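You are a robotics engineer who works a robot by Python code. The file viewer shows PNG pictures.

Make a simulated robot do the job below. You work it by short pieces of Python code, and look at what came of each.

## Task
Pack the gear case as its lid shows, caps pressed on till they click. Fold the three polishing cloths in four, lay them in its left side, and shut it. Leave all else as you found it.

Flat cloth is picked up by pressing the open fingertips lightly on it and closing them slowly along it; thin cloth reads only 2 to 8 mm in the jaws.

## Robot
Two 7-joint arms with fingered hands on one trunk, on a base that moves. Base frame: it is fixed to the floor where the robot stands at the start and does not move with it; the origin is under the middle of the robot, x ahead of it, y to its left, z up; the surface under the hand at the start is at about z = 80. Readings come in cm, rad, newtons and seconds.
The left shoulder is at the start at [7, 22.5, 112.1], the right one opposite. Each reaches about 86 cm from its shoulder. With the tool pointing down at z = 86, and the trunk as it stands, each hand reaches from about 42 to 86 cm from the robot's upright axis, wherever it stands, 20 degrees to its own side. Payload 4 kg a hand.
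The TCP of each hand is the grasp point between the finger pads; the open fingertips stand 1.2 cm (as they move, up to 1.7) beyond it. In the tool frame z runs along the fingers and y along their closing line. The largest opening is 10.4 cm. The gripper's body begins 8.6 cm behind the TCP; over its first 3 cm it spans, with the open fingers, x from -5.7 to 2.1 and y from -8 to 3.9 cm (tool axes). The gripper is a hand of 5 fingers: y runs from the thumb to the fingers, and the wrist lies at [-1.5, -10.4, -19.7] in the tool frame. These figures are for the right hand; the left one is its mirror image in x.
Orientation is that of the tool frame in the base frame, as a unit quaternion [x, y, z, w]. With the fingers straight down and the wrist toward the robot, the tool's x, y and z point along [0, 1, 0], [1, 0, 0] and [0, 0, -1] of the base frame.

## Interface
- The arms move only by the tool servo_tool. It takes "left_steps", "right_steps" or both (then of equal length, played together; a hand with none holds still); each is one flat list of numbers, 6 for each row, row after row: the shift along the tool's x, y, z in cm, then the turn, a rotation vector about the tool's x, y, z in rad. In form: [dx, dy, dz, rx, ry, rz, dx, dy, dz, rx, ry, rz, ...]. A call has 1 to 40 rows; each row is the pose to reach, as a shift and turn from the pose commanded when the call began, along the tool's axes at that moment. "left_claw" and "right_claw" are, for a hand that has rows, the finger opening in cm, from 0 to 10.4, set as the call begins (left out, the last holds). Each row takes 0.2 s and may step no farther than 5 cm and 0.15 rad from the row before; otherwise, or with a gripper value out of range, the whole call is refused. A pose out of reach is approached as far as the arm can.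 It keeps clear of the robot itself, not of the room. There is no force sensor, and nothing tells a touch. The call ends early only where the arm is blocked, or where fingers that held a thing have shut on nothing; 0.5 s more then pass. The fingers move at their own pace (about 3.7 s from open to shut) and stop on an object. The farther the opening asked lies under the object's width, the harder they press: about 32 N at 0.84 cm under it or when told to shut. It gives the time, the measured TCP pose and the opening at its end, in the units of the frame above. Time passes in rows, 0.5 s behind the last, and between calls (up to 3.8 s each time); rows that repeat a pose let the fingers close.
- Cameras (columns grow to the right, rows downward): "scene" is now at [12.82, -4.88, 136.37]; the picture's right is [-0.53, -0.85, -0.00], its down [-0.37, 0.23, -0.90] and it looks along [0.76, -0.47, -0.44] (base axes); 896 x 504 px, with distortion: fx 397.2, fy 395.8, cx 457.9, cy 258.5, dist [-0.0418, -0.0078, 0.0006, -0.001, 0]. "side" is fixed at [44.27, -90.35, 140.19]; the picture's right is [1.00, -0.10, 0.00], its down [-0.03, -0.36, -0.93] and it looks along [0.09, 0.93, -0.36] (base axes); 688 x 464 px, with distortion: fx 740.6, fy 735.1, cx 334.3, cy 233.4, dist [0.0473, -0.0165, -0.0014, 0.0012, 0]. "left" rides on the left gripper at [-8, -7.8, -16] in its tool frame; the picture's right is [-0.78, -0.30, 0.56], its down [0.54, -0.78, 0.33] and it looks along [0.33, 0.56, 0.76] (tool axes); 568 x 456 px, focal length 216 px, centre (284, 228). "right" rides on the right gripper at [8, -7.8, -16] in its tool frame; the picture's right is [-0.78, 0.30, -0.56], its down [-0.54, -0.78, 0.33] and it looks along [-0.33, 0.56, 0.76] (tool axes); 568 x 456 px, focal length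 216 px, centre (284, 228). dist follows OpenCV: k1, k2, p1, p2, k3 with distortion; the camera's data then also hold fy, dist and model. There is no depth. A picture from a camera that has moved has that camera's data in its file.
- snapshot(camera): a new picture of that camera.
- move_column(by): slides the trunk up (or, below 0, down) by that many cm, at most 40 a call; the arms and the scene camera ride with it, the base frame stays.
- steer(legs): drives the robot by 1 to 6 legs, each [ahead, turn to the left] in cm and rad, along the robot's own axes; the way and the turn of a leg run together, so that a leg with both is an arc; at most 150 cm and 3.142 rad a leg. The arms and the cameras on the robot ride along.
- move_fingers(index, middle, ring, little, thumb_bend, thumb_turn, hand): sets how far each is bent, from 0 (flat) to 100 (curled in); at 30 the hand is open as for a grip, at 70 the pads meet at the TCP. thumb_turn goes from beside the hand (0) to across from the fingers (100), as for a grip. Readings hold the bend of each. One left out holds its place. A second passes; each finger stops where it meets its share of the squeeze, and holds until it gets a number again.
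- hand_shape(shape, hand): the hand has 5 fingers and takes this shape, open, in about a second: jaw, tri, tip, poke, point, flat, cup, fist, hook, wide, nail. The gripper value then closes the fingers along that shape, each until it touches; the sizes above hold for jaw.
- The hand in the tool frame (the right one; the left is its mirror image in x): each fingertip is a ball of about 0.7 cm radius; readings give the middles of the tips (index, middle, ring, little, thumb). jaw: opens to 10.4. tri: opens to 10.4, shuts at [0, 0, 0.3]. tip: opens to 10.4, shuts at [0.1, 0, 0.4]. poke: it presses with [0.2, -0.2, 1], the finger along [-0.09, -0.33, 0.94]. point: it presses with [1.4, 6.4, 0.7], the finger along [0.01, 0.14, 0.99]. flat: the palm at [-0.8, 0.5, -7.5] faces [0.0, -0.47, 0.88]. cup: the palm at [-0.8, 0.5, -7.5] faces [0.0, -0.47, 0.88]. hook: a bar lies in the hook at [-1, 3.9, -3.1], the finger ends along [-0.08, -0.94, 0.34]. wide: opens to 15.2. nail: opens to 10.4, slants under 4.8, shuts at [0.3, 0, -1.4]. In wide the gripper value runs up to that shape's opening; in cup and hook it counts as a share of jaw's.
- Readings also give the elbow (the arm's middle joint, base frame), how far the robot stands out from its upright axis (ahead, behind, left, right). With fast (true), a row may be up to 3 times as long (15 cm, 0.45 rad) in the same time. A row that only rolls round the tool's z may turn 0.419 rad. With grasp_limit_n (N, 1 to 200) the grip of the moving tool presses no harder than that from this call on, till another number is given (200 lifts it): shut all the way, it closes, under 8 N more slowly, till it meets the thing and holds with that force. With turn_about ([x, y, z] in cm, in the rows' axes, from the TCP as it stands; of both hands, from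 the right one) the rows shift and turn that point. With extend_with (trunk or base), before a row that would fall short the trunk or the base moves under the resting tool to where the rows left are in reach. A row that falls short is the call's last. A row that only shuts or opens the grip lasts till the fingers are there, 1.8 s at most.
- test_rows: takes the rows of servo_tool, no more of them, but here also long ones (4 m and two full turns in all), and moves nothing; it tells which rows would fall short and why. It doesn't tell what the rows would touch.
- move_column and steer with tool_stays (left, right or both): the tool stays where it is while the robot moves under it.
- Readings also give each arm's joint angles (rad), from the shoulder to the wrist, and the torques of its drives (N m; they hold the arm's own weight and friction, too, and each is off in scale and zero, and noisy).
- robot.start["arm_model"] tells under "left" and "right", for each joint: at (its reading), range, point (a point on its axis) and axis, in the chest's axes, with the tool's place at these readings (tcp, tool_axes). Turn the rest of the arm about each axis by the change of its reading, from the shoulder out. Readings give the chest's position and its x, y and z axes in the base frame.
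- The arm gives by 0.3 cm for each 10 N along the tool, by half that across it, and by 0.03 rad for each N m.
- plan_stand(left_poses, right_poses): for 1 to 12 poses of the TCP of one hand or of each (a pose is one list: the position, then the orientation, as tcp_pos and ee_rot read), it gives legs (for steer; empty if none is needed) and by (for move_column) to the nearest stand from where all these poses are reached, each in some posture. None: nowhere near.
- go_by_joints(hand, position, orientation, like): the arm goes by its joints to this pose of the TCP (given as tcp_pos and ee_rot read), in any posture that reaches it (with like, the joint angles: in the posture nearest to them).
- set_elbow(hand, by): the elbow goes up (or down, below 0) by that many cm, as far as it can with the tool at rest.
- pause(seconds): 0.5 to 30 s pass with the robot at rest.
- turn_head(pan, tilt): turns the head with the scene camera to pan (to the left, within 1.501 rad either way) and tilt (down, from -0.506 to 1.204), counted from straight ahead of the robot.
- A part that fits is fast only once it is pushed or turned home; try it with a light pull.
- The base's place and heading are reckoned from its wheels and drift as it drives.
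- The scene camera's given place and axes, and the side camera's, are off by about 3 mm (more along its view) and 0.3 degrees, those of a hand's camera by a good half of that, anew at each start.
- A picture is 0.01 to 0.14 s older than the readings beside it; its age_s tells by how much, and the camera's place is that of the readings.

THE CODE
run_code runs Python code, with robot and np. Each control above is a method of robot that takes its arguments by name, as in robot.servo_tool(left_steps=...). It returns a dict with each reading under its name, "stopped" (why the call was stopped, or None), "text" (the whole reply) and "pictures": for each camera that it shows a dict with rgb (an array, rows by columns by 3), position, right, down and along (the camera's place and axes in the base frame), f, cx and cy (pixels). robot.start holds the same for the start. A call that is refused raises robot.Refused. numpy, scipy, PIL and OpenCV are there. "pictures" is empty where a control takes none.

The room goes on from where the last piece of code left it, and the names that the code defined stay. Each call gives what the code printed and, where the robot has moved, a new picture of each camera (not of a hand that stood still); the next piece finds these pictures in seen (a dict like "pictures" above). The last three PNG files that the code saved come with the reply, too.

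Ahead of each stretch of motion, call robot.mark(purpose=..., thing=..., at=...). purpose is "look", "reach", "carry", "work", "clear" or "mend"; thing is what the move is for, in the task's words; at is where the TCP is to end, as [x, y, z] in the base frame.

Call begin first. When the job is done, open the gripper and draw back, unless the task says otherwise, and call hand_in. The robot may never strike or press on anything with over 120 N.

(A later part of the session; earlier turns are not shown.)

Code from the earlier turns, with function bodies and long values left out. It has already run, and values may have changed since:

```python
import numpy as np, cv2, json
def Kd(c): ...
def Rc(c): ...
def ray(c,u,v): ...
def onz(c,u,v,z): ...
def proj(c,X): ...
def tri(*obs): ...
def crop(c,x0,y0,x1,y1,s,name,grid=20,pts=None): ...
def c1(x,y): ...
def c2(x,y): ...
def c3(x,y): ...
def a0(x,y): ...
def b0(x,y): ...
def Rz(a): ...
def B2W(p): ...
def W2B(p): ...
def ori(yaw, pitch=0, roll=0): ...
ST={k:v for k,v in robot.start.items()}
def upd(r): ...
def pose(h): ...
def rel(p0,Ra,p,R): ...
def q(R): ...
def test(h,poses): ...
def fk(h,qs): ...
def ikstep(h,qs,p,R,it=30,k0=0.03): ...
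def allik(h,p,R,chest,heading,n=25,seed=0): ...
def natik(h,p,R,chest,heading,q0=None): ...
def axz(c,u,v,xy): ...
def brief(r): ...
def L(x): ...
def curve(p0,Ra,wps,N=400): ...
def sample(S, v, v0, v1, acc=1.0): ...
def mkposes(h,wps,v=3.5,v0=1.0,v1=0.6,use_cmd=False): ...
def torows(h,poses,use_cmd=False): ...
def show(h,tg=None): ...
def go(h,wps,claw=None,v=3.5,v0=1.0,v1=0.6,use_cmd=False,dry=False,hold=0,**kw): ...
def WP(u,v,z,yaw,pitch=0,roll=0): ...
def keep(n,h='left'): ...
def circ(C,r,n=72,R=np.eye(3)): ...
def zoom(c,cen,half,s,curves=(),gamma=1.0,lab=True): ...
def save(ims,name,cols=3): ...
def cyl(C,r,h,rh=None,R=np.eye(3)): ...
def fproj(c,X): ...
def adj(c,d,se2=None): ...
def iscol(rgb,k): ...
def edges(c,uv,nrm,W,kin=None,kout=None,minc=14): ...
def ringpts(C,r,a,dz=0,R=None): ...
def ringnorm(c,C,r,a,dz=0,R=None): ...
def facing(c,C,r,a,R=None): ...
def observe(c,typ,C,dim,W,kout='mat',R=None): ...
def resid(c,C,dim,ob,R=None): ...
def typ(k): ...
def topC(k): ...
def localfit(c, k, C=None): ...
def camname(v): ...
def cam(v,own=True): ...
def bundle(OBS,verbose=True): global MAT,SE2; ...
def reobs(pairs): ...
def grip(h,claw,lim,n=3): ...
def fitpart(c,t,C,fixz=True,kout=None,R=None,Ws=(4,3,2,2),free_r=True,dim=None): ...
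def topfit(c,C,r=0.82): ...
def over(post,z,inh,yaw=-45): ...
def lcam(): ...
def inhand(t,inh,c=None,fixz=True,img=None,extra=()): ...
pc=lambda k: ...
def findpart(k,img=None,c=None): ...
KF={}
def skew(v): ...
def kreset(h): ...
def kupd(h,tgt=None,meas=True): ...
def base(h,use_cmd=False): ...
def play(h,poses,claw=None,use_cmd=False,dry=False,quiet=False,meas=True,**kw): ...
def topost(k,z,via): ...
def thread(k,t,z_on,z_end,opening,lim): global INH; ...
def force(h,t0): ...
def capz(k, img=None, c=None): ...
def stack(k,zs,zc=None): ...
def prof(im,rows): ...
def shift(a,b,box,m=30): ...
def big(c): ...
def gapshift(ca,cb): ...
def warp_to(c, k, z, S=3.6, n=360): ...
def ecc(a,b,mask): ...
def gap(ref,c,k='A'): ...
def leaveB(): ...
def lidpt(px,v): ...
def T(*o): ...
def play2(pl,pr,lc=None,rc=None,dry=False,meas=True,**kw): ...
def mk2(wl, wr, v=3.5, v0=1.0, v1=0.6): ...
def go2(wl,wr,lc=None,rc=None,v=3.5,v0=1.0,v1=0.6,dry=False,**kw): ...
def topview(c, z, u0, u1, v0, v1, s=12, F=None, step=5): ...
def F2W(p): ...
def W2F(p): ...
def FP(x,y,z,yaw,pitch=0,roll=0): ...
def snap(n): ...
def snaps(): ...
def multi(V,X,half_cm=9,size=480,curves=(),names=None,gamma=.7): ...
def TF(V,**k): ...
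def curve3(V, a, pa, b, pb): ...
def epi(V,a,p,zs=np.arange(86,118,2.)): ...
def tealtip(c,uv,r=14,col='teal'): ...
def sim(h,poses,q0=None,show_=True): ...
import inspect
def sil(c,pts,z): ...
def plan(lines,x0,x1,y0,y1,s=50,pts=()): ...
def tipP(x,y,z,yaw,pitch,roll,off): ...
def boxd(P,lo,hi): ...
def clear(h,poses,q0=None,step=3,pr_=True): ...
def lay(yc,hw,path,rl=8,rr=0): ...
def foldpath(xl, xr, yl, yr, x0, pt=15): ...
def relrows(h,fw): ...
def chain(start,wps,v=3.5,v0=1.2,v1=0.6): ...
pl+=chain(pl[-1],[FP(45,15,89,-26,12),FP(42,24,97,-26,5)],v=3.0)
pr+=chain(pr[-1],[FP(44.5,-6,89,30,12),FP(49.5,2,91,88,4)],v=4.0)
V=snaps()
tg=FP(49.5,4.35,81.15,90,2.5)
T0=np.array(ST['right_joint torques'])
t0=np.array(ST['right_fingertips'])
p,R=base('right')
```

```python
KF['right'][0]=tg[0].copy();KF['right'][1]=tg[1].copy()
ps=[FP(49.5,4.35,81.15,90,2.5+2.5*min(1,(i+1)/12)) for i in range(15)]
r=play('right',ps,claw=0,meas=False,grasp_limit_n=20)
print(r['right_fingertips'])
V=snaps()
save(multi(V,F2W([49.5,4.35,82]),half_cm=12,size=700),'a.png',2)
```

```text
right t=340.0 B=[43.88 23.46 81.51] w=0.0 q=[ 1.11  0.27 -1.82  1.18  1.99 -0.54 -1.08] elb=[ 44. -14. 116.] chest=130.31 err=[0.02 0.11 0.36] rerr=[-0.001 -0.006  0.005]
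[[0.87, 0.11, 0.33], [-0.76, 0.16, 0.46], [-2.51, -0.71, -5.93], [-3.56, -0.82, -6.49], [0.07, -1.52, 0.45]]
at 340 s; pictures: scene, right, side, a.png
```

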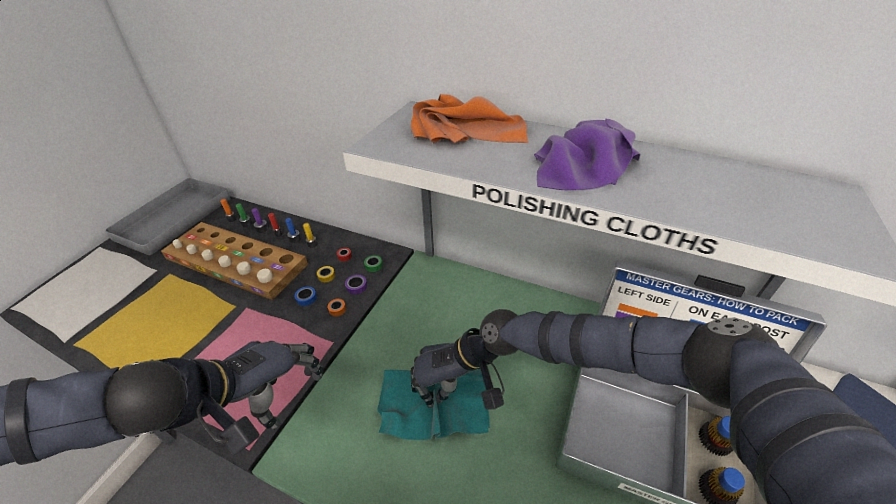

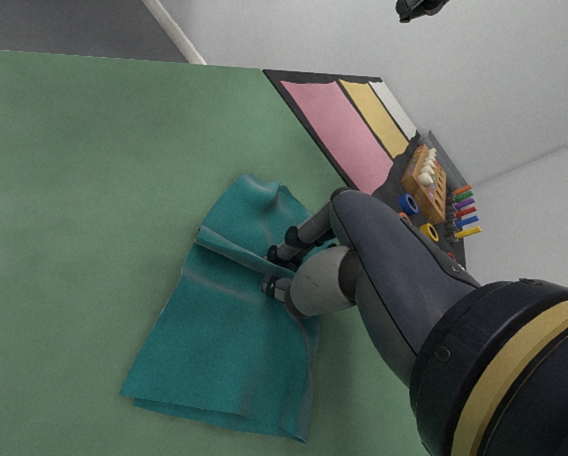

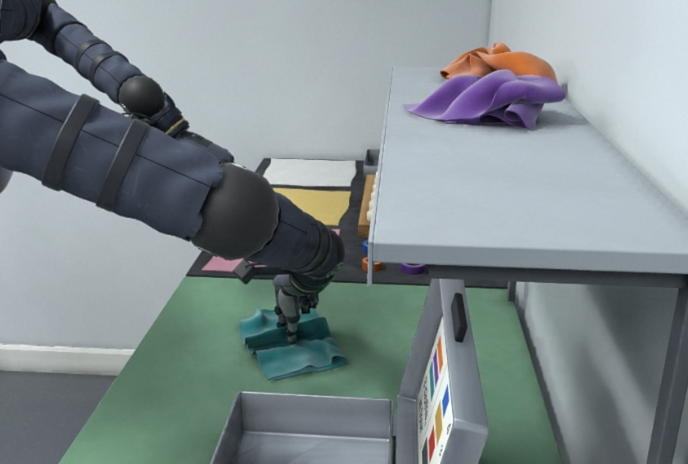

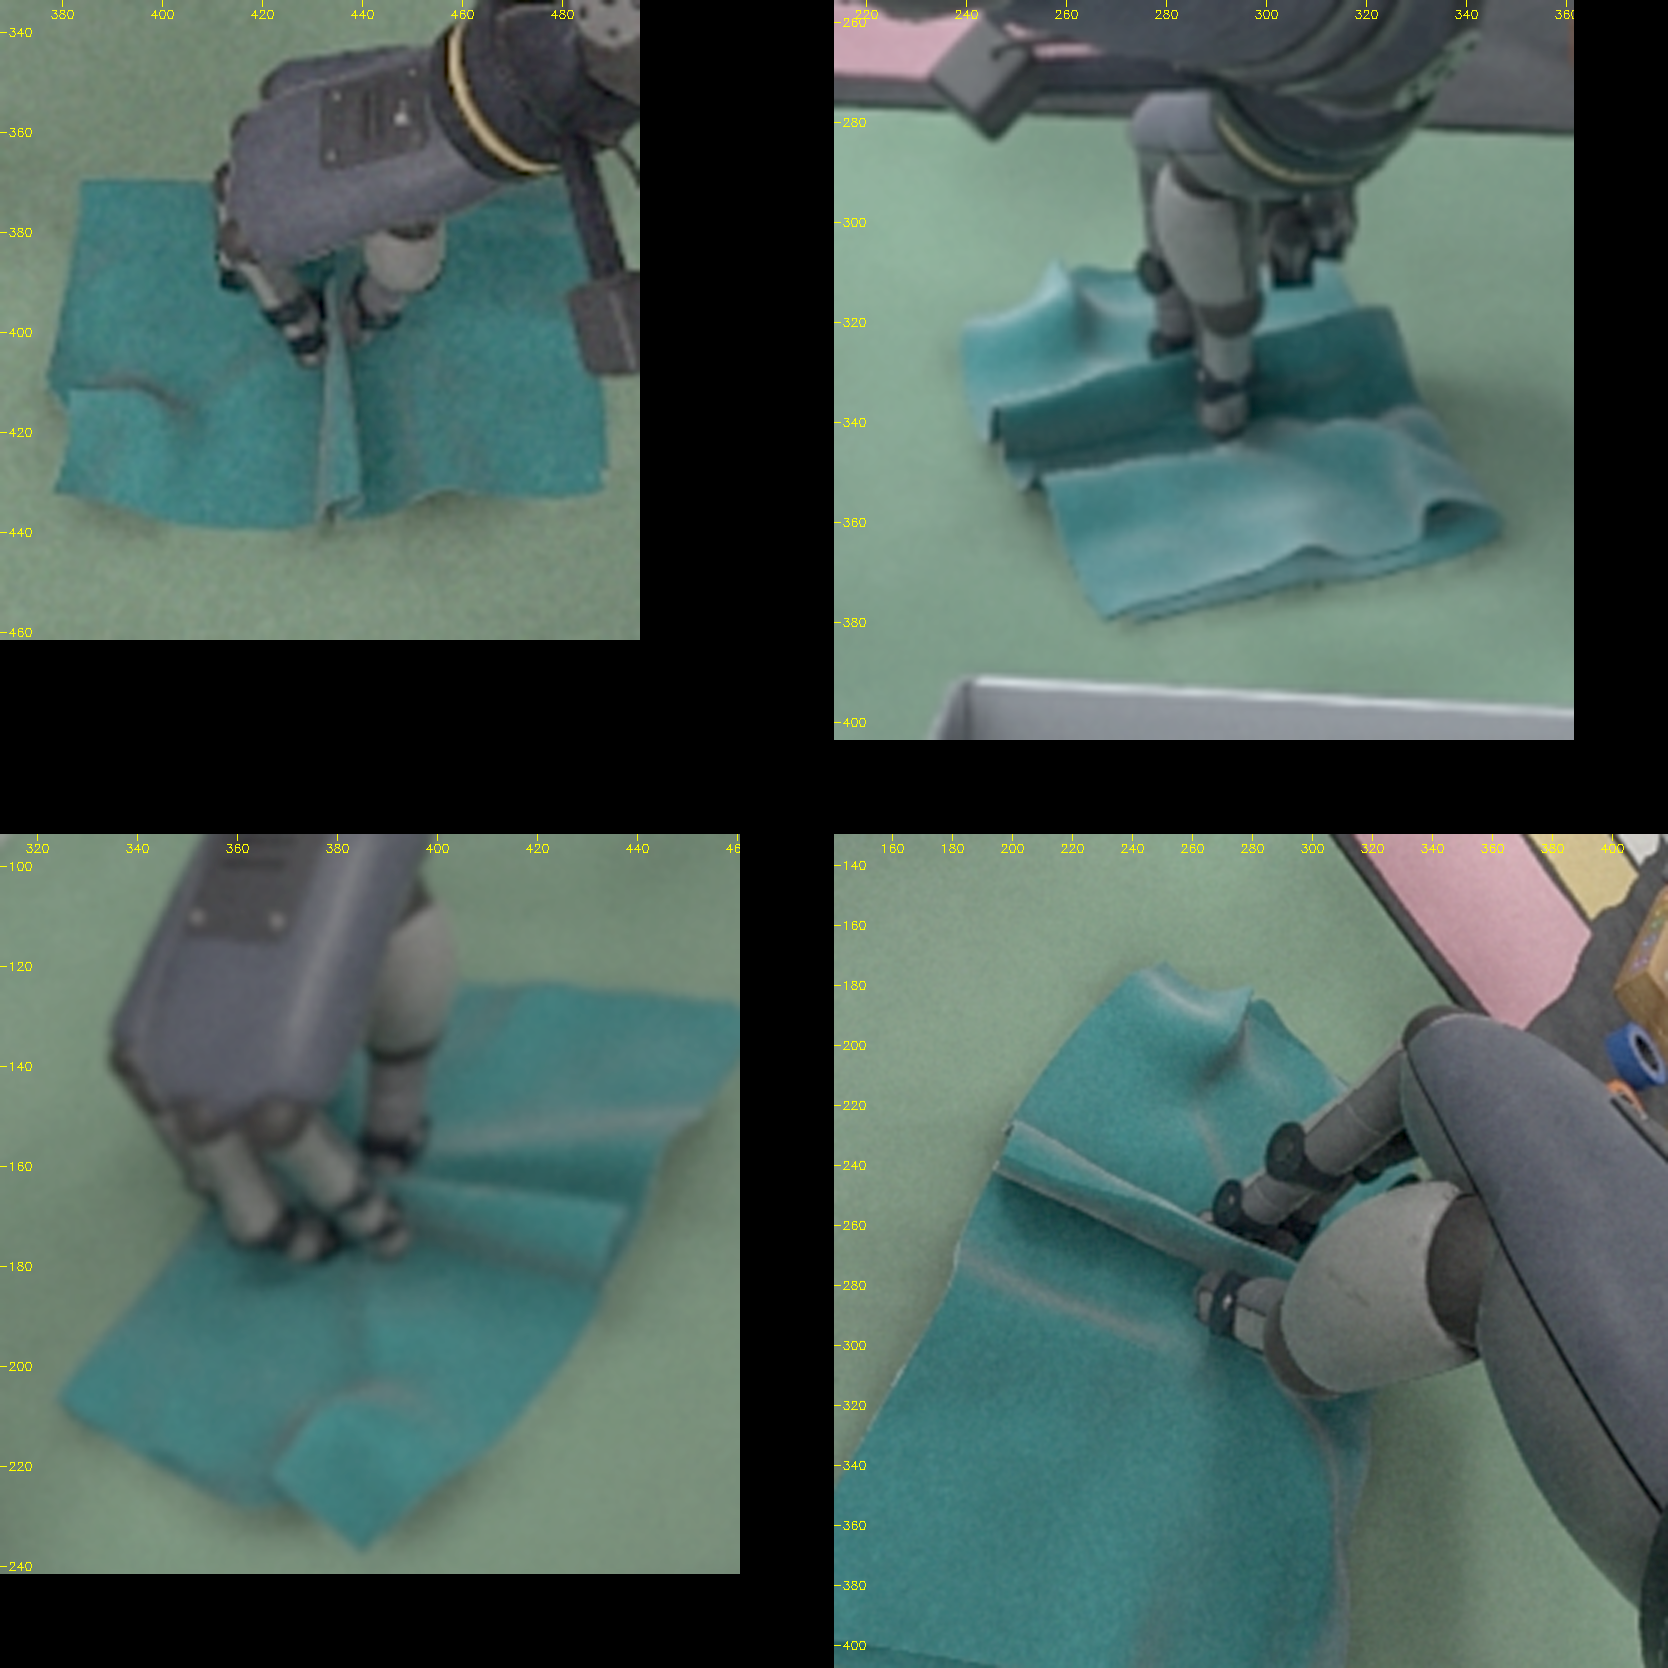

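```python
wps=[FP(49.5,4.35,86,90,3),FP(49.5,3.5,92,86,0),WP(50.2,8,94.5,90,0)]
robot.mark(purpose='carry',thing='teal polishing cloth',at=L(wps[-1][0]))
ps=mkposes('right',wps,v=2.2,v0=0.8,v1=0.6)
clear('right',ps)
r=play('right',ps)
V=snaps()
save(multi(V,B2W([50.2,8,90]),half_cm=12,size=700),'a.png',2)
```

```text
0 [49.5  4.3 82.4] [ 1.12  0.28 -1.81  1.2   1.96 -0.55 -1.03] e 0.0 elbB [ 44. -14. 116.] shelf 8.1 lid 13.2
3 [49.5  4.1 89.2] [ 1.29  0.34 -1.85  1.41  1.81 -0.58 -0.71] e 0.0 elbB [ 47. -15. 121.] shelf 5.9 lid 14.3
6 [49.5  2.3 92.9] [ 1.38  0.41 -1.86  1.55  1.66 -0.59 -0.42] e 0.0 elbB [ 47. -17. 124.] shelf 5.4 lid 15.4
9 [49.4 -3.3 94.1] [ 1.4   0.59 -1.85  1.69  1.53 -0.59 -0.26] e 0.0 elbB [ 47. -23. 125.] shelf 5.1 lid 14.0
12 [ 49.4 -10.9  94.5] [ 1.37  0.8  -1.81  1.79  1.51 -0.6  -0.26] e 0.0 elbB [ 46. -30. 125.] shelf 3.6 lid 10.5
13 [ 49.3 -12.3  94.5] [ 1.36  0.84 -1.8   1.8   1.51 -0.6  -0.28] e 0.0 elbB [ 45. -31. 125.] shelf 3.3 lid 9.8
right min clearance [3.3 9.8]
right t=343.2 B=[50.16  7.99 94.48] w=0.0 q=[ 1.62  0.76 -2.16  1.8   1.66 -0.38 -0.28] elb=[ 47. -28. 130.] chest=130.34 err=[-0.04 -0.01 -0.02] rerr=[ 0.004 -0.002 -0.001]
at 344 s; pictures: scene, right, side, a.png
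```

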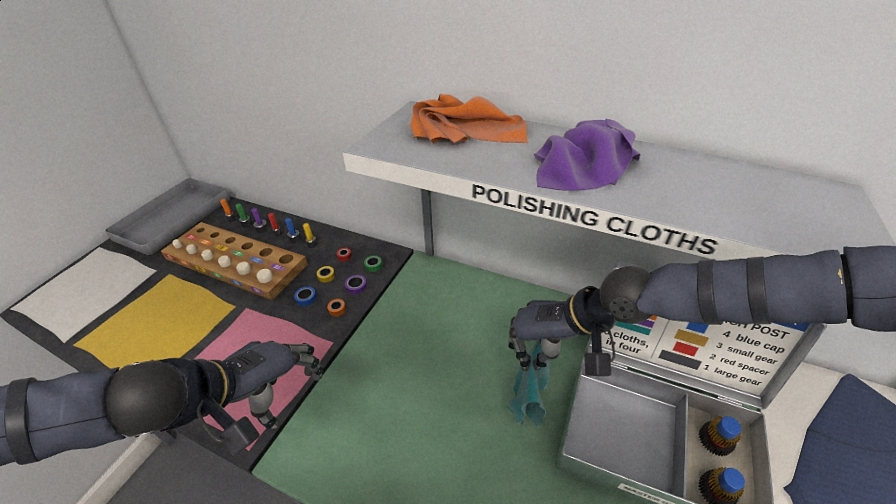

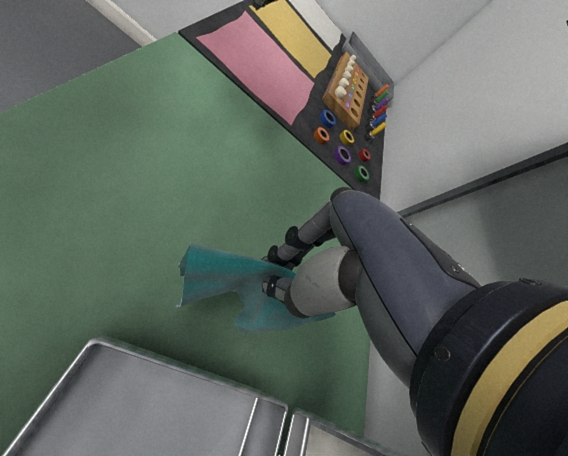

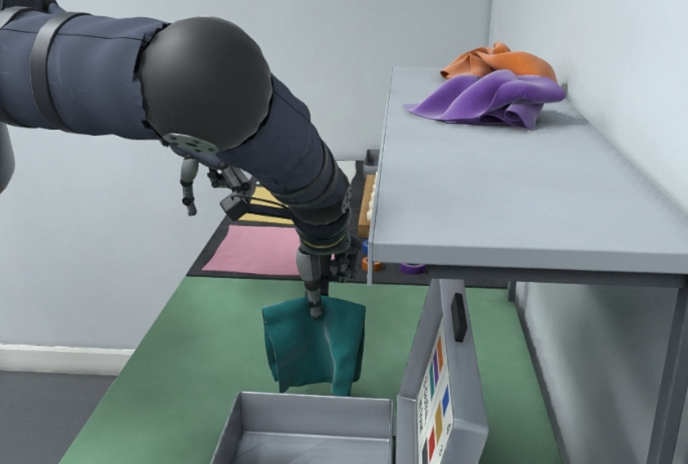

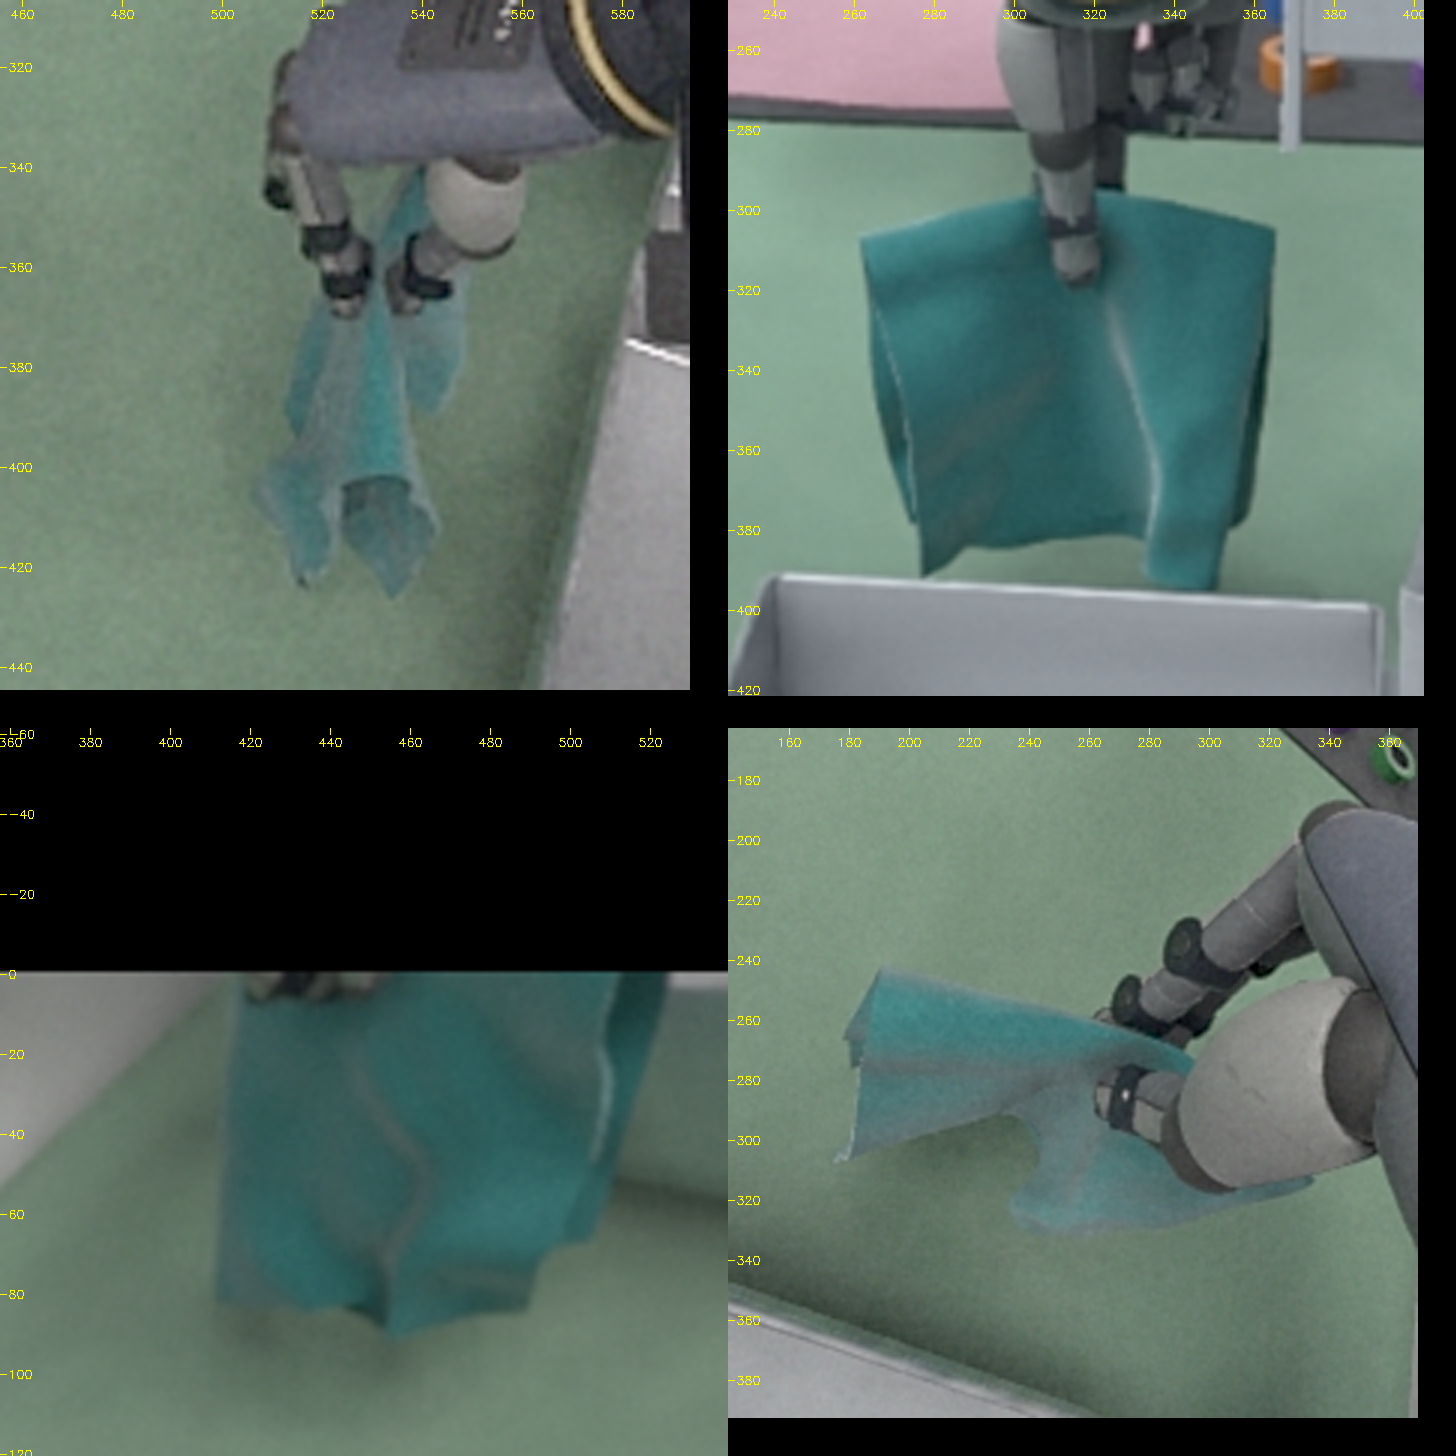

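```python
V=snaps()
save([topview(V['scene'],86.5,38,66,-36,10,20),topview(V['scene'],80.8,38,66,-36,10,20)],'a.png',1)
def inpath(u,vend,zend,z0=92.3):
    return [WP(u,2,z0+0.3,90,0),WP(u,-4,z0-0.6,90,2),WP(u,-8.3,z0-2.9,90,4),WP(u,vend+1.5,max(zend+2.4,85.5),90,6),WP(u,vend,zend,90,6)]
wps=inpath(50.6,-13,83.4)
ps=mkposes('right',wps,v=1.8,v0=1,v1=0.6);clear('right',ps);play('right',ps,dry=True)
```

```text
0 [ 48.9 -13.6  94. ] [ 1.59  0.81 -2.13  1.81  1.66 -0.4  -0.32] e 0.0 elbB [ 46. -30. 130.] shelf 3.3 lid 9.3
3 [ 47.2 -18.3  92.5] [ 1.47  0.97 -2.03  1.83  1.7  -0.46 -0.51] e 0.0 elbB [ 44. -35. 127.] shelf 3.9 lid 8.0
6 [ 45.1 -23.1  91.8] [ 1.34  1.13 -1.91  1.85  1.82 -0.5  -0.77] e 0.0 elbB [ 40. -39. 126.] shelf 4.8 lid 7.2
9 [ 43.3 -27.4  89.4] [ 1.15  1.23 -1.78  1.79  2.02 -0.5  -1.09] e 0.0 elbB [ 37. -42. 125.] shelf 6.8 lid 6.7
12 [ 42.  -30.6  85.4] [ 0.92  1.25 -1.62  1.67  2.25 -0.51 -1.44] e 0.0 elbB [ 36. -43. 123.] shelf 9.6 lid 5.7
14 [ 41.5 -31.7  83.4] [ 0.82  1.23 -1.55  1.61  2.3  -0.52 -1.53] e 0.0 elbB [ 35. -43. 122.] shelf 10.8 lid 5.4
right min clearance [3.3 5.4]
15 rows every row is in reach
at 344 s; pictures: scene, side, a.png
```

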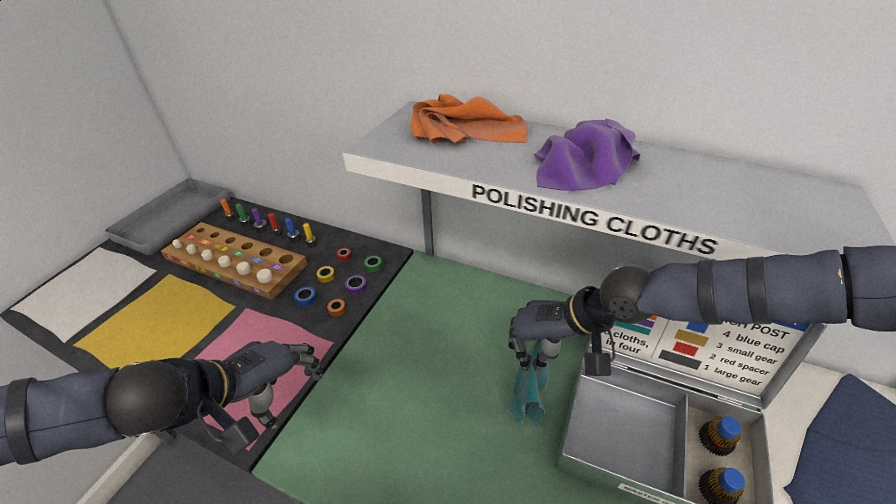

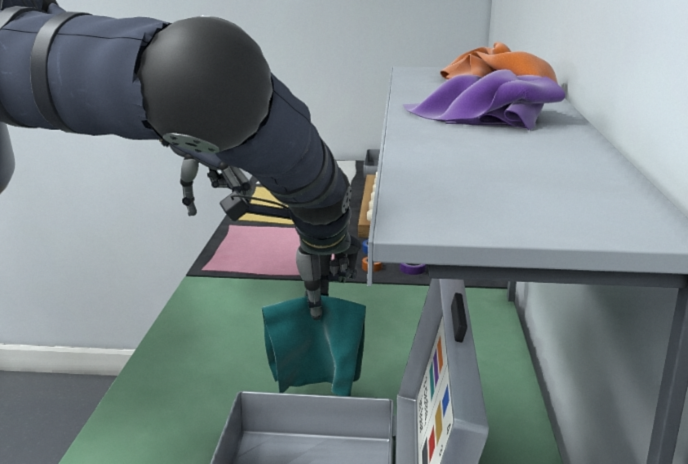

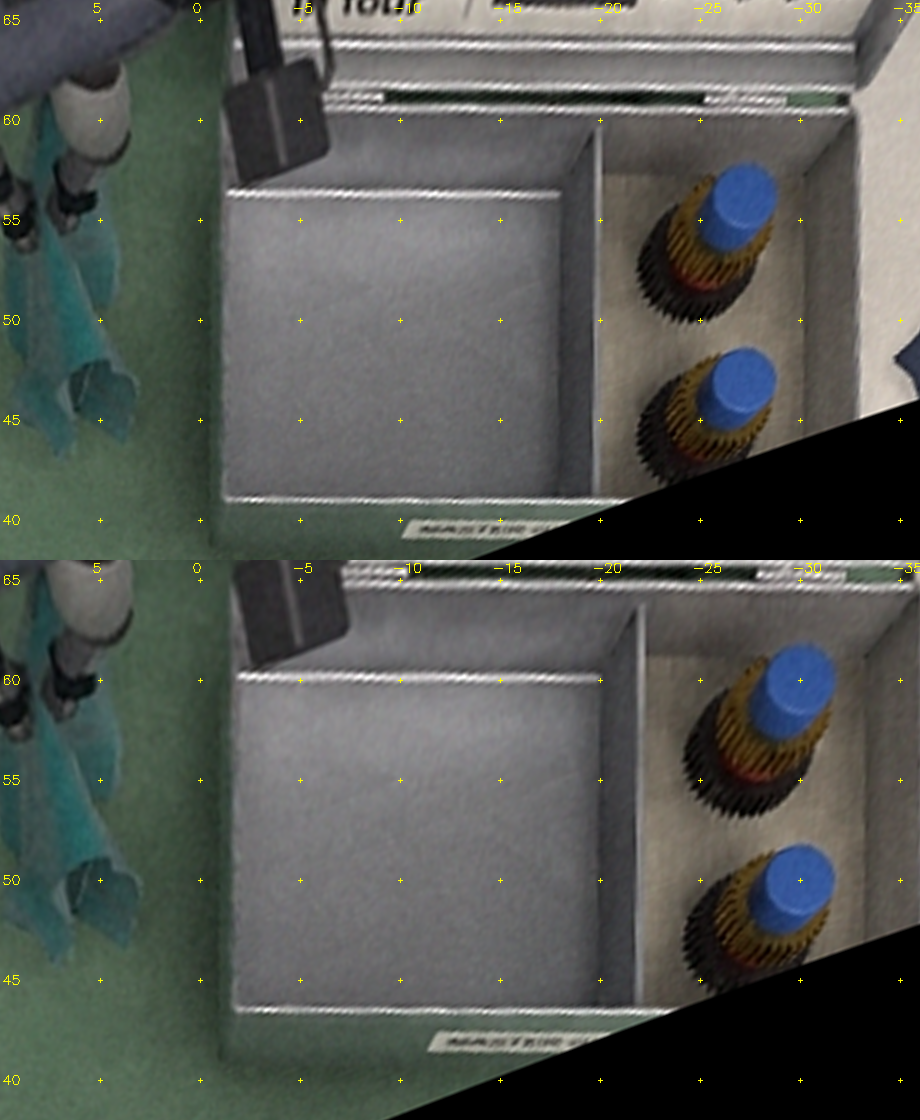

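```python
robot.mark(purpose='carry',thing='teal polishing cloth',at=L(wps[-1][0]))
r=play('right',ps)
V=snaps()
save(multi(V,B2W([50.5,-10,83]),half_cm=12,size=700,names=['scene','side','right']),'a.png',2)
```

```text
right t=347.7 B=[ 50.65 -13.07  83.45] w=0.0 q=[ 1.02  1.23 -1.8   1.61  2.44 -0.48 -1.62] elb=[ 37. -42. 123.] chest=130.38 err=[ 0.05 -0.07  0.05] rerr=[-0.005  0.003  0.003]
at 348 s; pictures: scene, right, side, a.png
```

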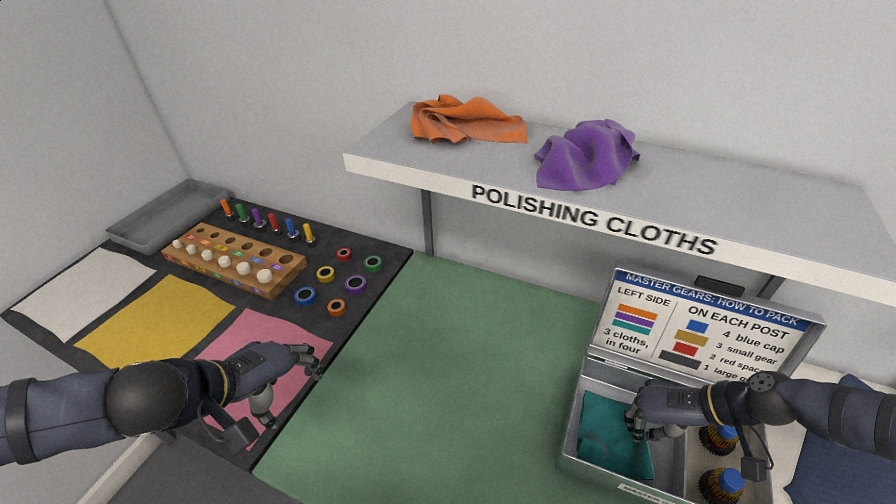

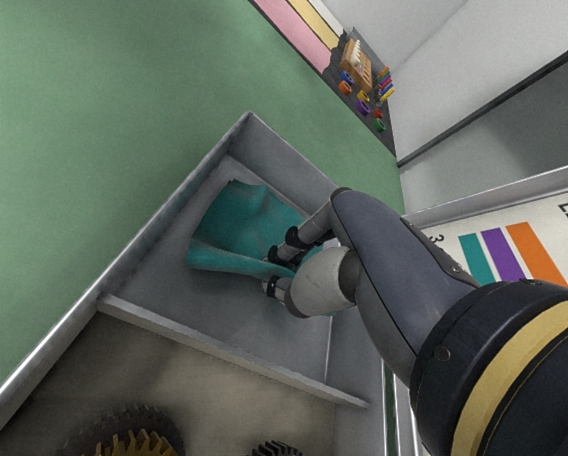

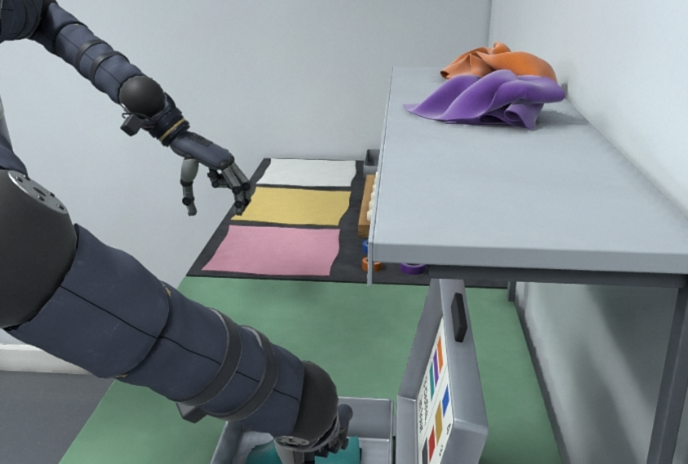

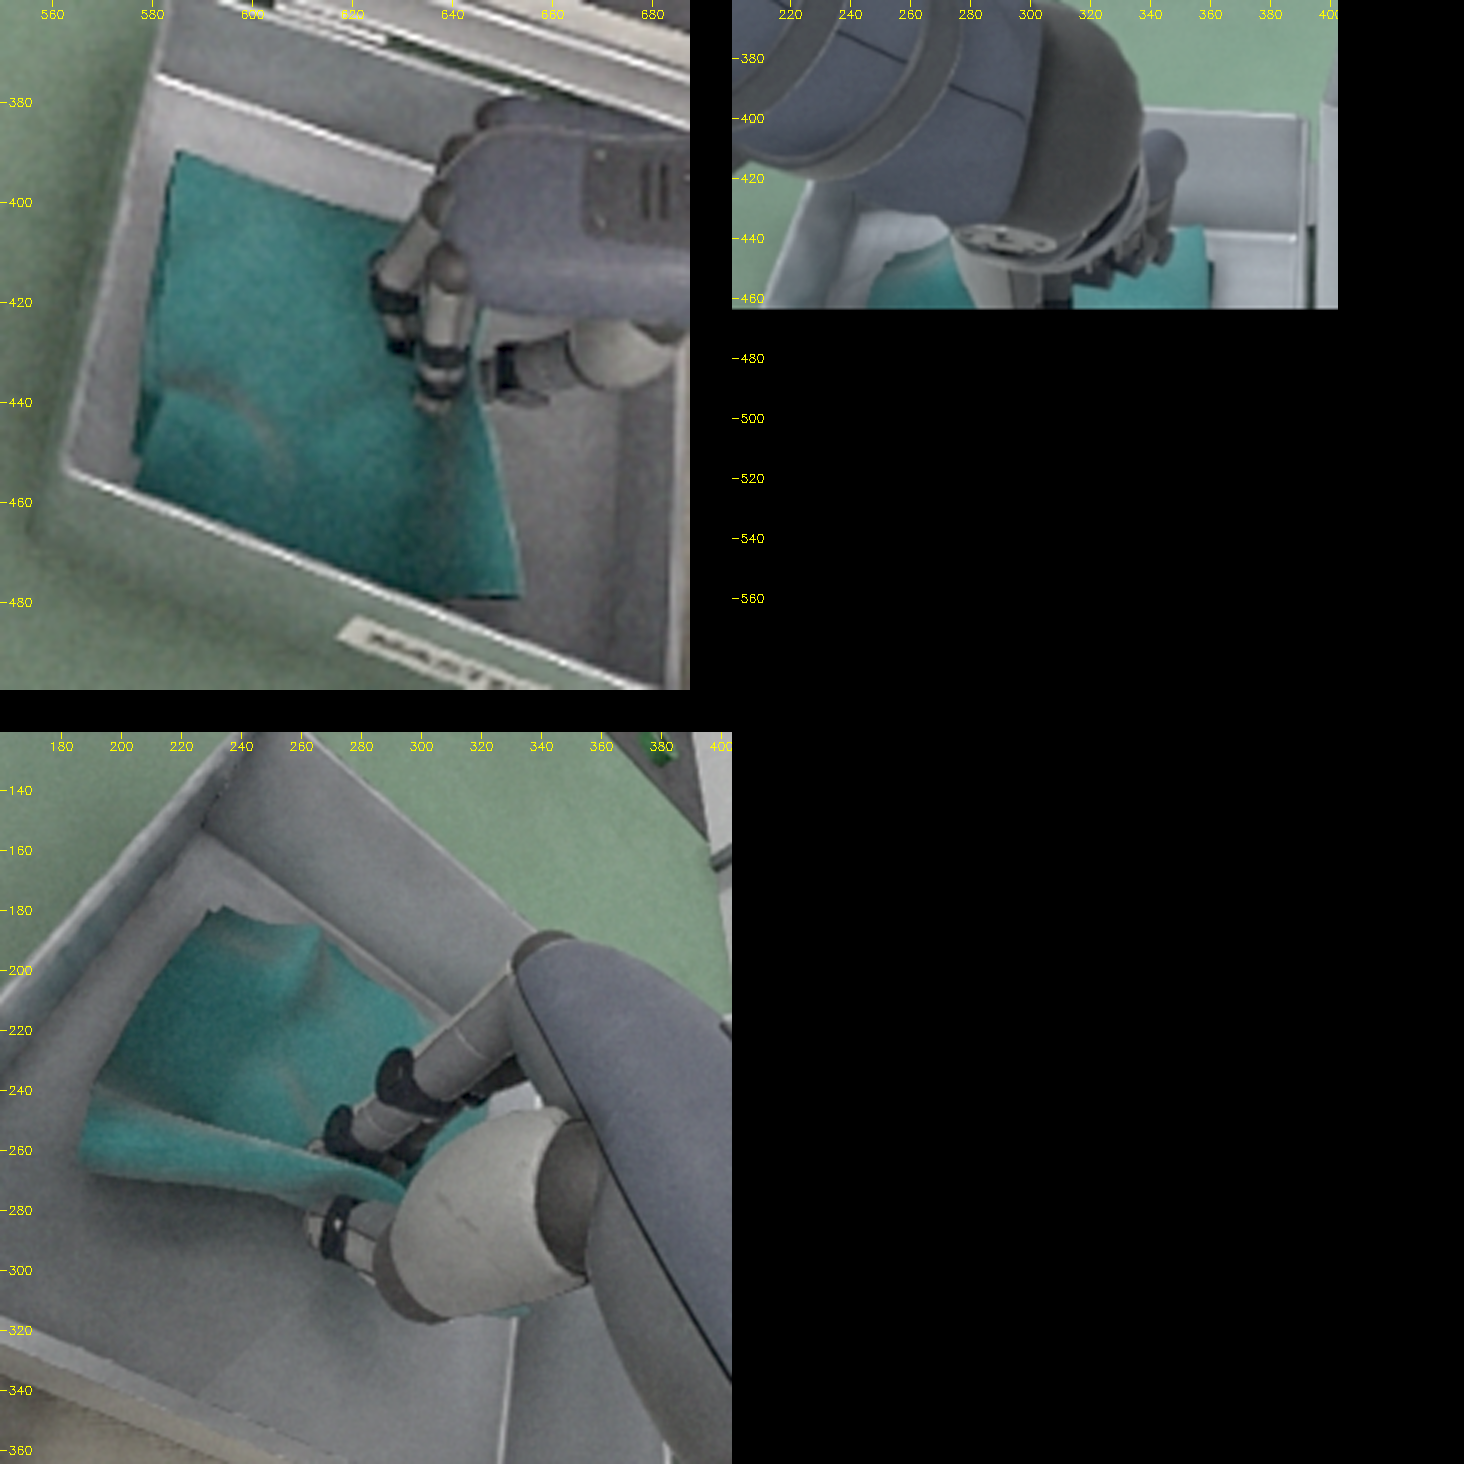

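```python
p,R=base('right')
ps=[(p+B2W([0,dv,dz]),R) for dv,dz in((0,0),(0,0),(0,0),(0,0),(0,.05),(0,.1),(0,.2),(0,.3),(0,.4),(0,.6),(0,.9),(-.1,1.6))]
wps=[WP(50.3,-13,89,90,6),WP(46,-8,97,80,5),WP(42,-2,105,65,5)]
ps+=chain(ps[-1],wps,v=3.0,v0=1.2,v1=1.0)
robot.mark(purpose='clear',thing='teal polishing cloth',at=L(wps[-1][0]))
clear('right',ps,step=5)
r=play('right',ps,claw=7)
V=snaps()
save([topview(V['scene'],82,38,64,-24,2,26),topview(V['right'],82,38,64,-24,2,26),zoom(V['side'],(305,430),80,4,gamma=.8)],'a.png',2)
```

```text
0 [ 41.5 -31.8  83.4] [ 0.98  1.23 -1.76  1.61  2.42 -0.49 -1.61] e 0.0 elbB [ 36. -42. 123.] shelf 10.2 lid 5.3
5 [ 41.5 -31.8  83.5] [ 0.87  1.23 -1.61  1.61  2.32 -0.52 -1.55] e 0.0 elbB [ 36. -43. 122.] shelf 10.6 lid 5.4
10 [ 41.5 -31.8  84.3] [ 0.79  1.25 -1.49  1.63  2.25 -0.54 -1.48] e 0.0 elbB [ 35. -43. 122.] shelf 10.4 lid 5.5
15 [ 40.3 -29.1  93.3] [ 0.91  1.41 -1.47  1.97  1.9  -0.52 -0.94] e 0.0 elbB [ 33. -46. 126.] shelf 7.0 lid 9.7
20 [ 38.2 -20.2 102.9] [ 1.04  1.4  -1.38  2.41  1.05 -0.71  0.33] e 0.0 elbB [ 33. -45. 127.] shelf 11.4 lid 17.2
22 [ 37.9 -18.3 105. ] [ 1.07  1.35 -1.33  2.48  0.96 -0.84  0.53] e 0.0 elbB [ 35. -44. 126.] shelf 11.6 lid 18.7
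right min clearance [6.9 5.3]
right t=353.6 B=[ 42.04  -1.98 105.03] w=6.83 q=[ 1.49  1.35 -1.79  2.48  0.92 -0.76  0.61] elb=[ 36. -44. 129.] chest=130.43 err=[0.04 0.02 0.03] rerr=[-0.002 -0.005  0.001]
at 354 s; pictures: scene, right, side, a.png
```

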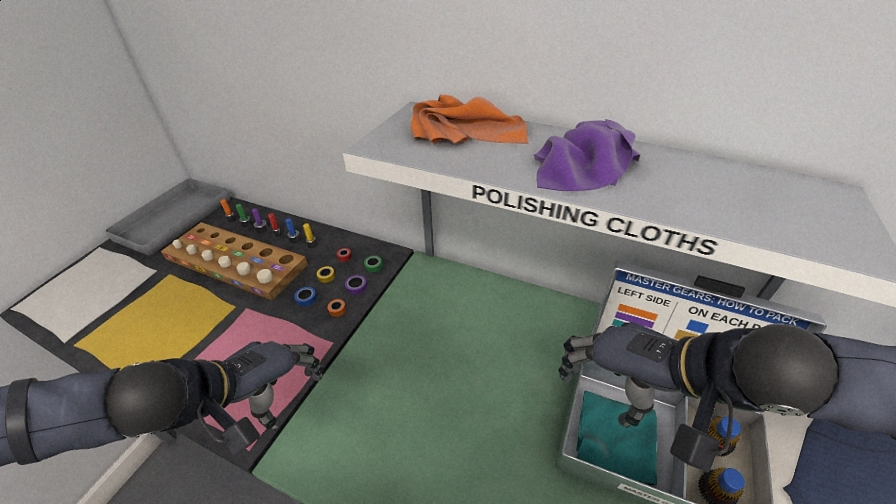

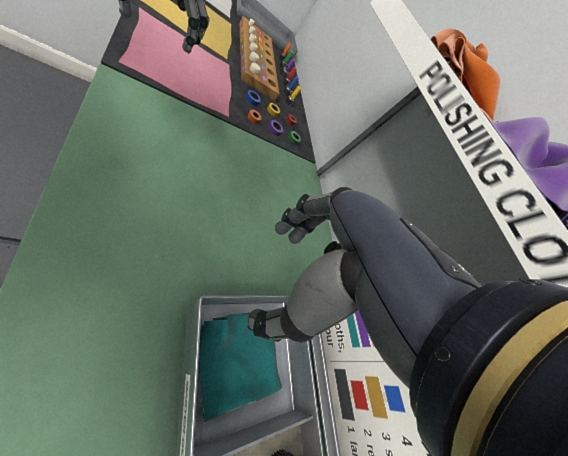

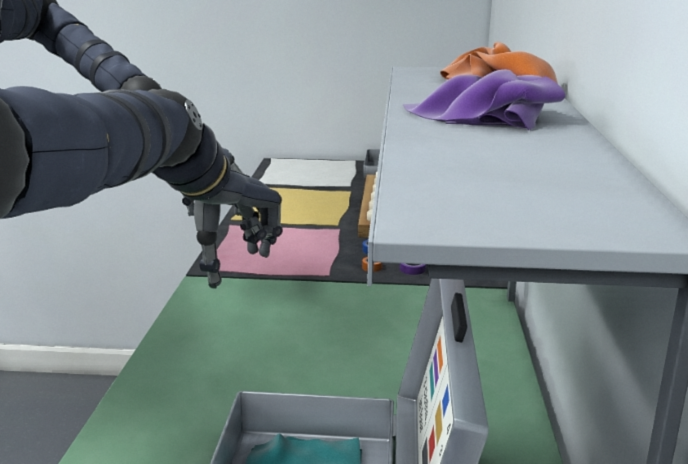

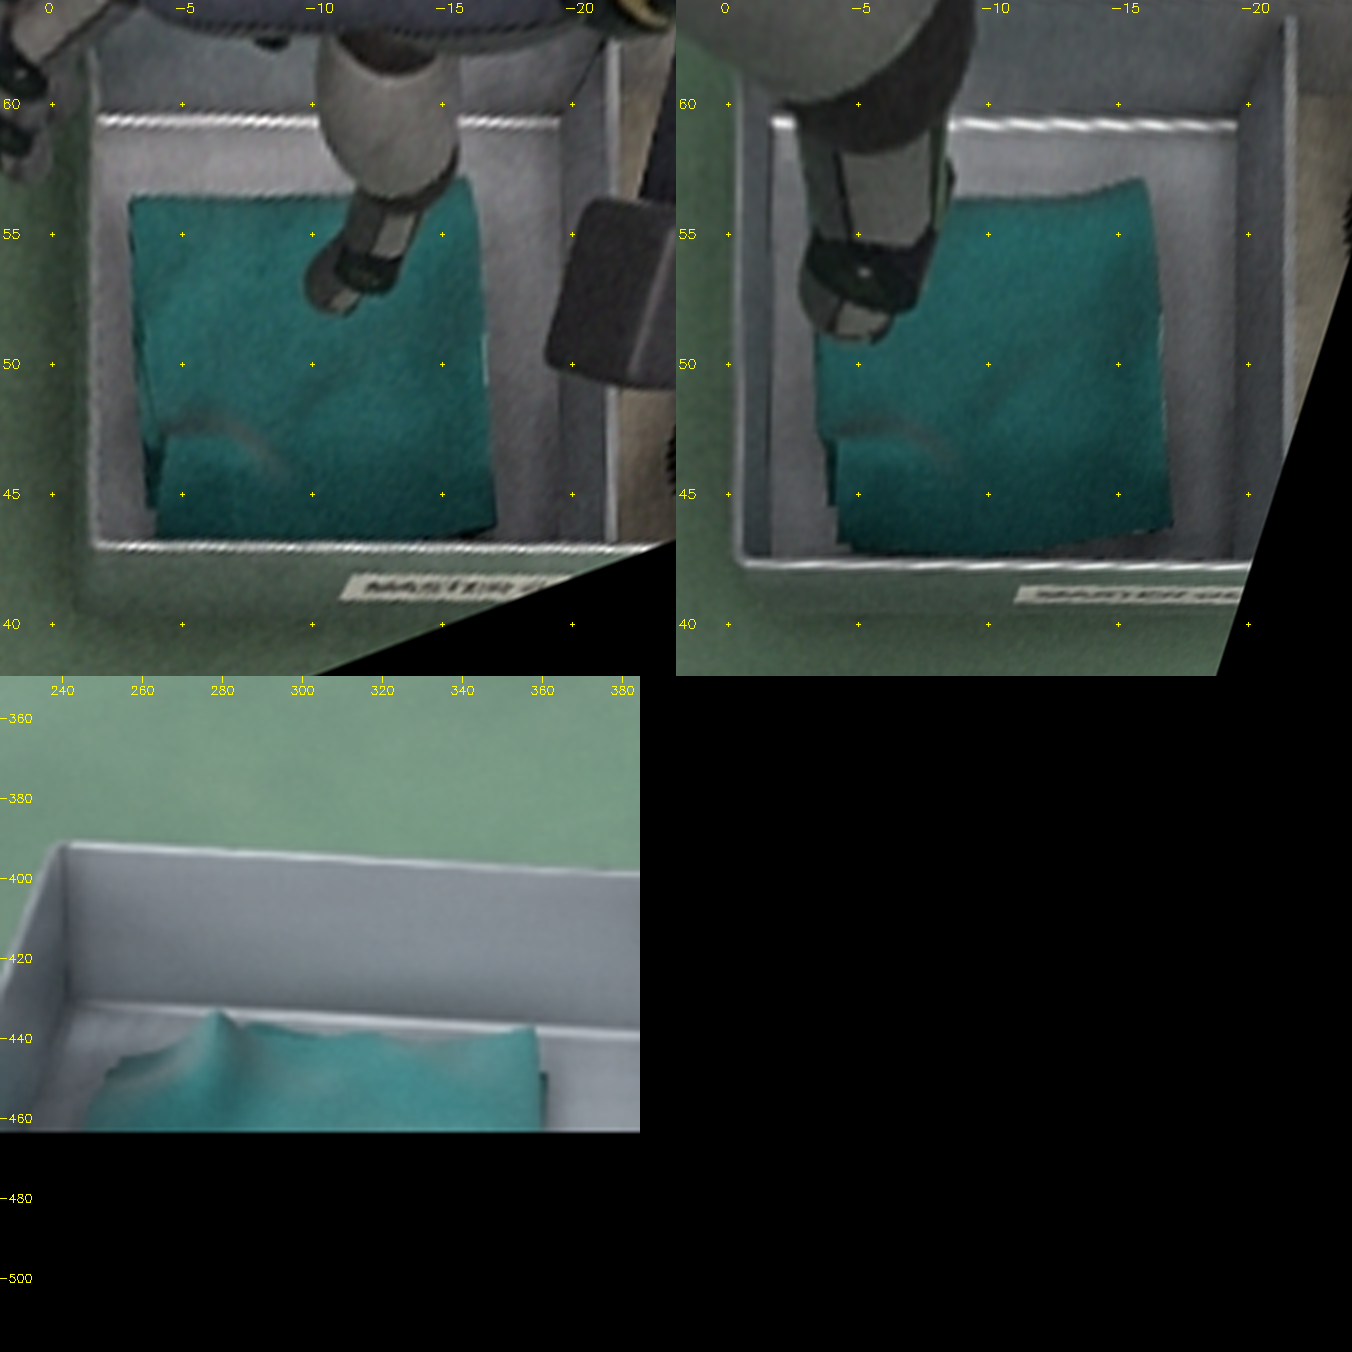

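```python
V=snaps()
save([zoom(V['scene'],(587,158),60,7,gamma=.75),zoom(V['side'],(485,95),85,5,gamma=.75),topview(V['scene'],121.3,55,85,-10,24,22),topview(V['side'],121.3,55,85,-10,24,22)],'a.png',2)
print(W2B(TF(V,scene=(538,187),side=(403,104.5))))
```

```text
[ 61.11 -12.03 121.16] [0.05, 0.05]
[ 60.95149218  12.8036167  121.16      ]
at 354 s; pictures: a.png
```

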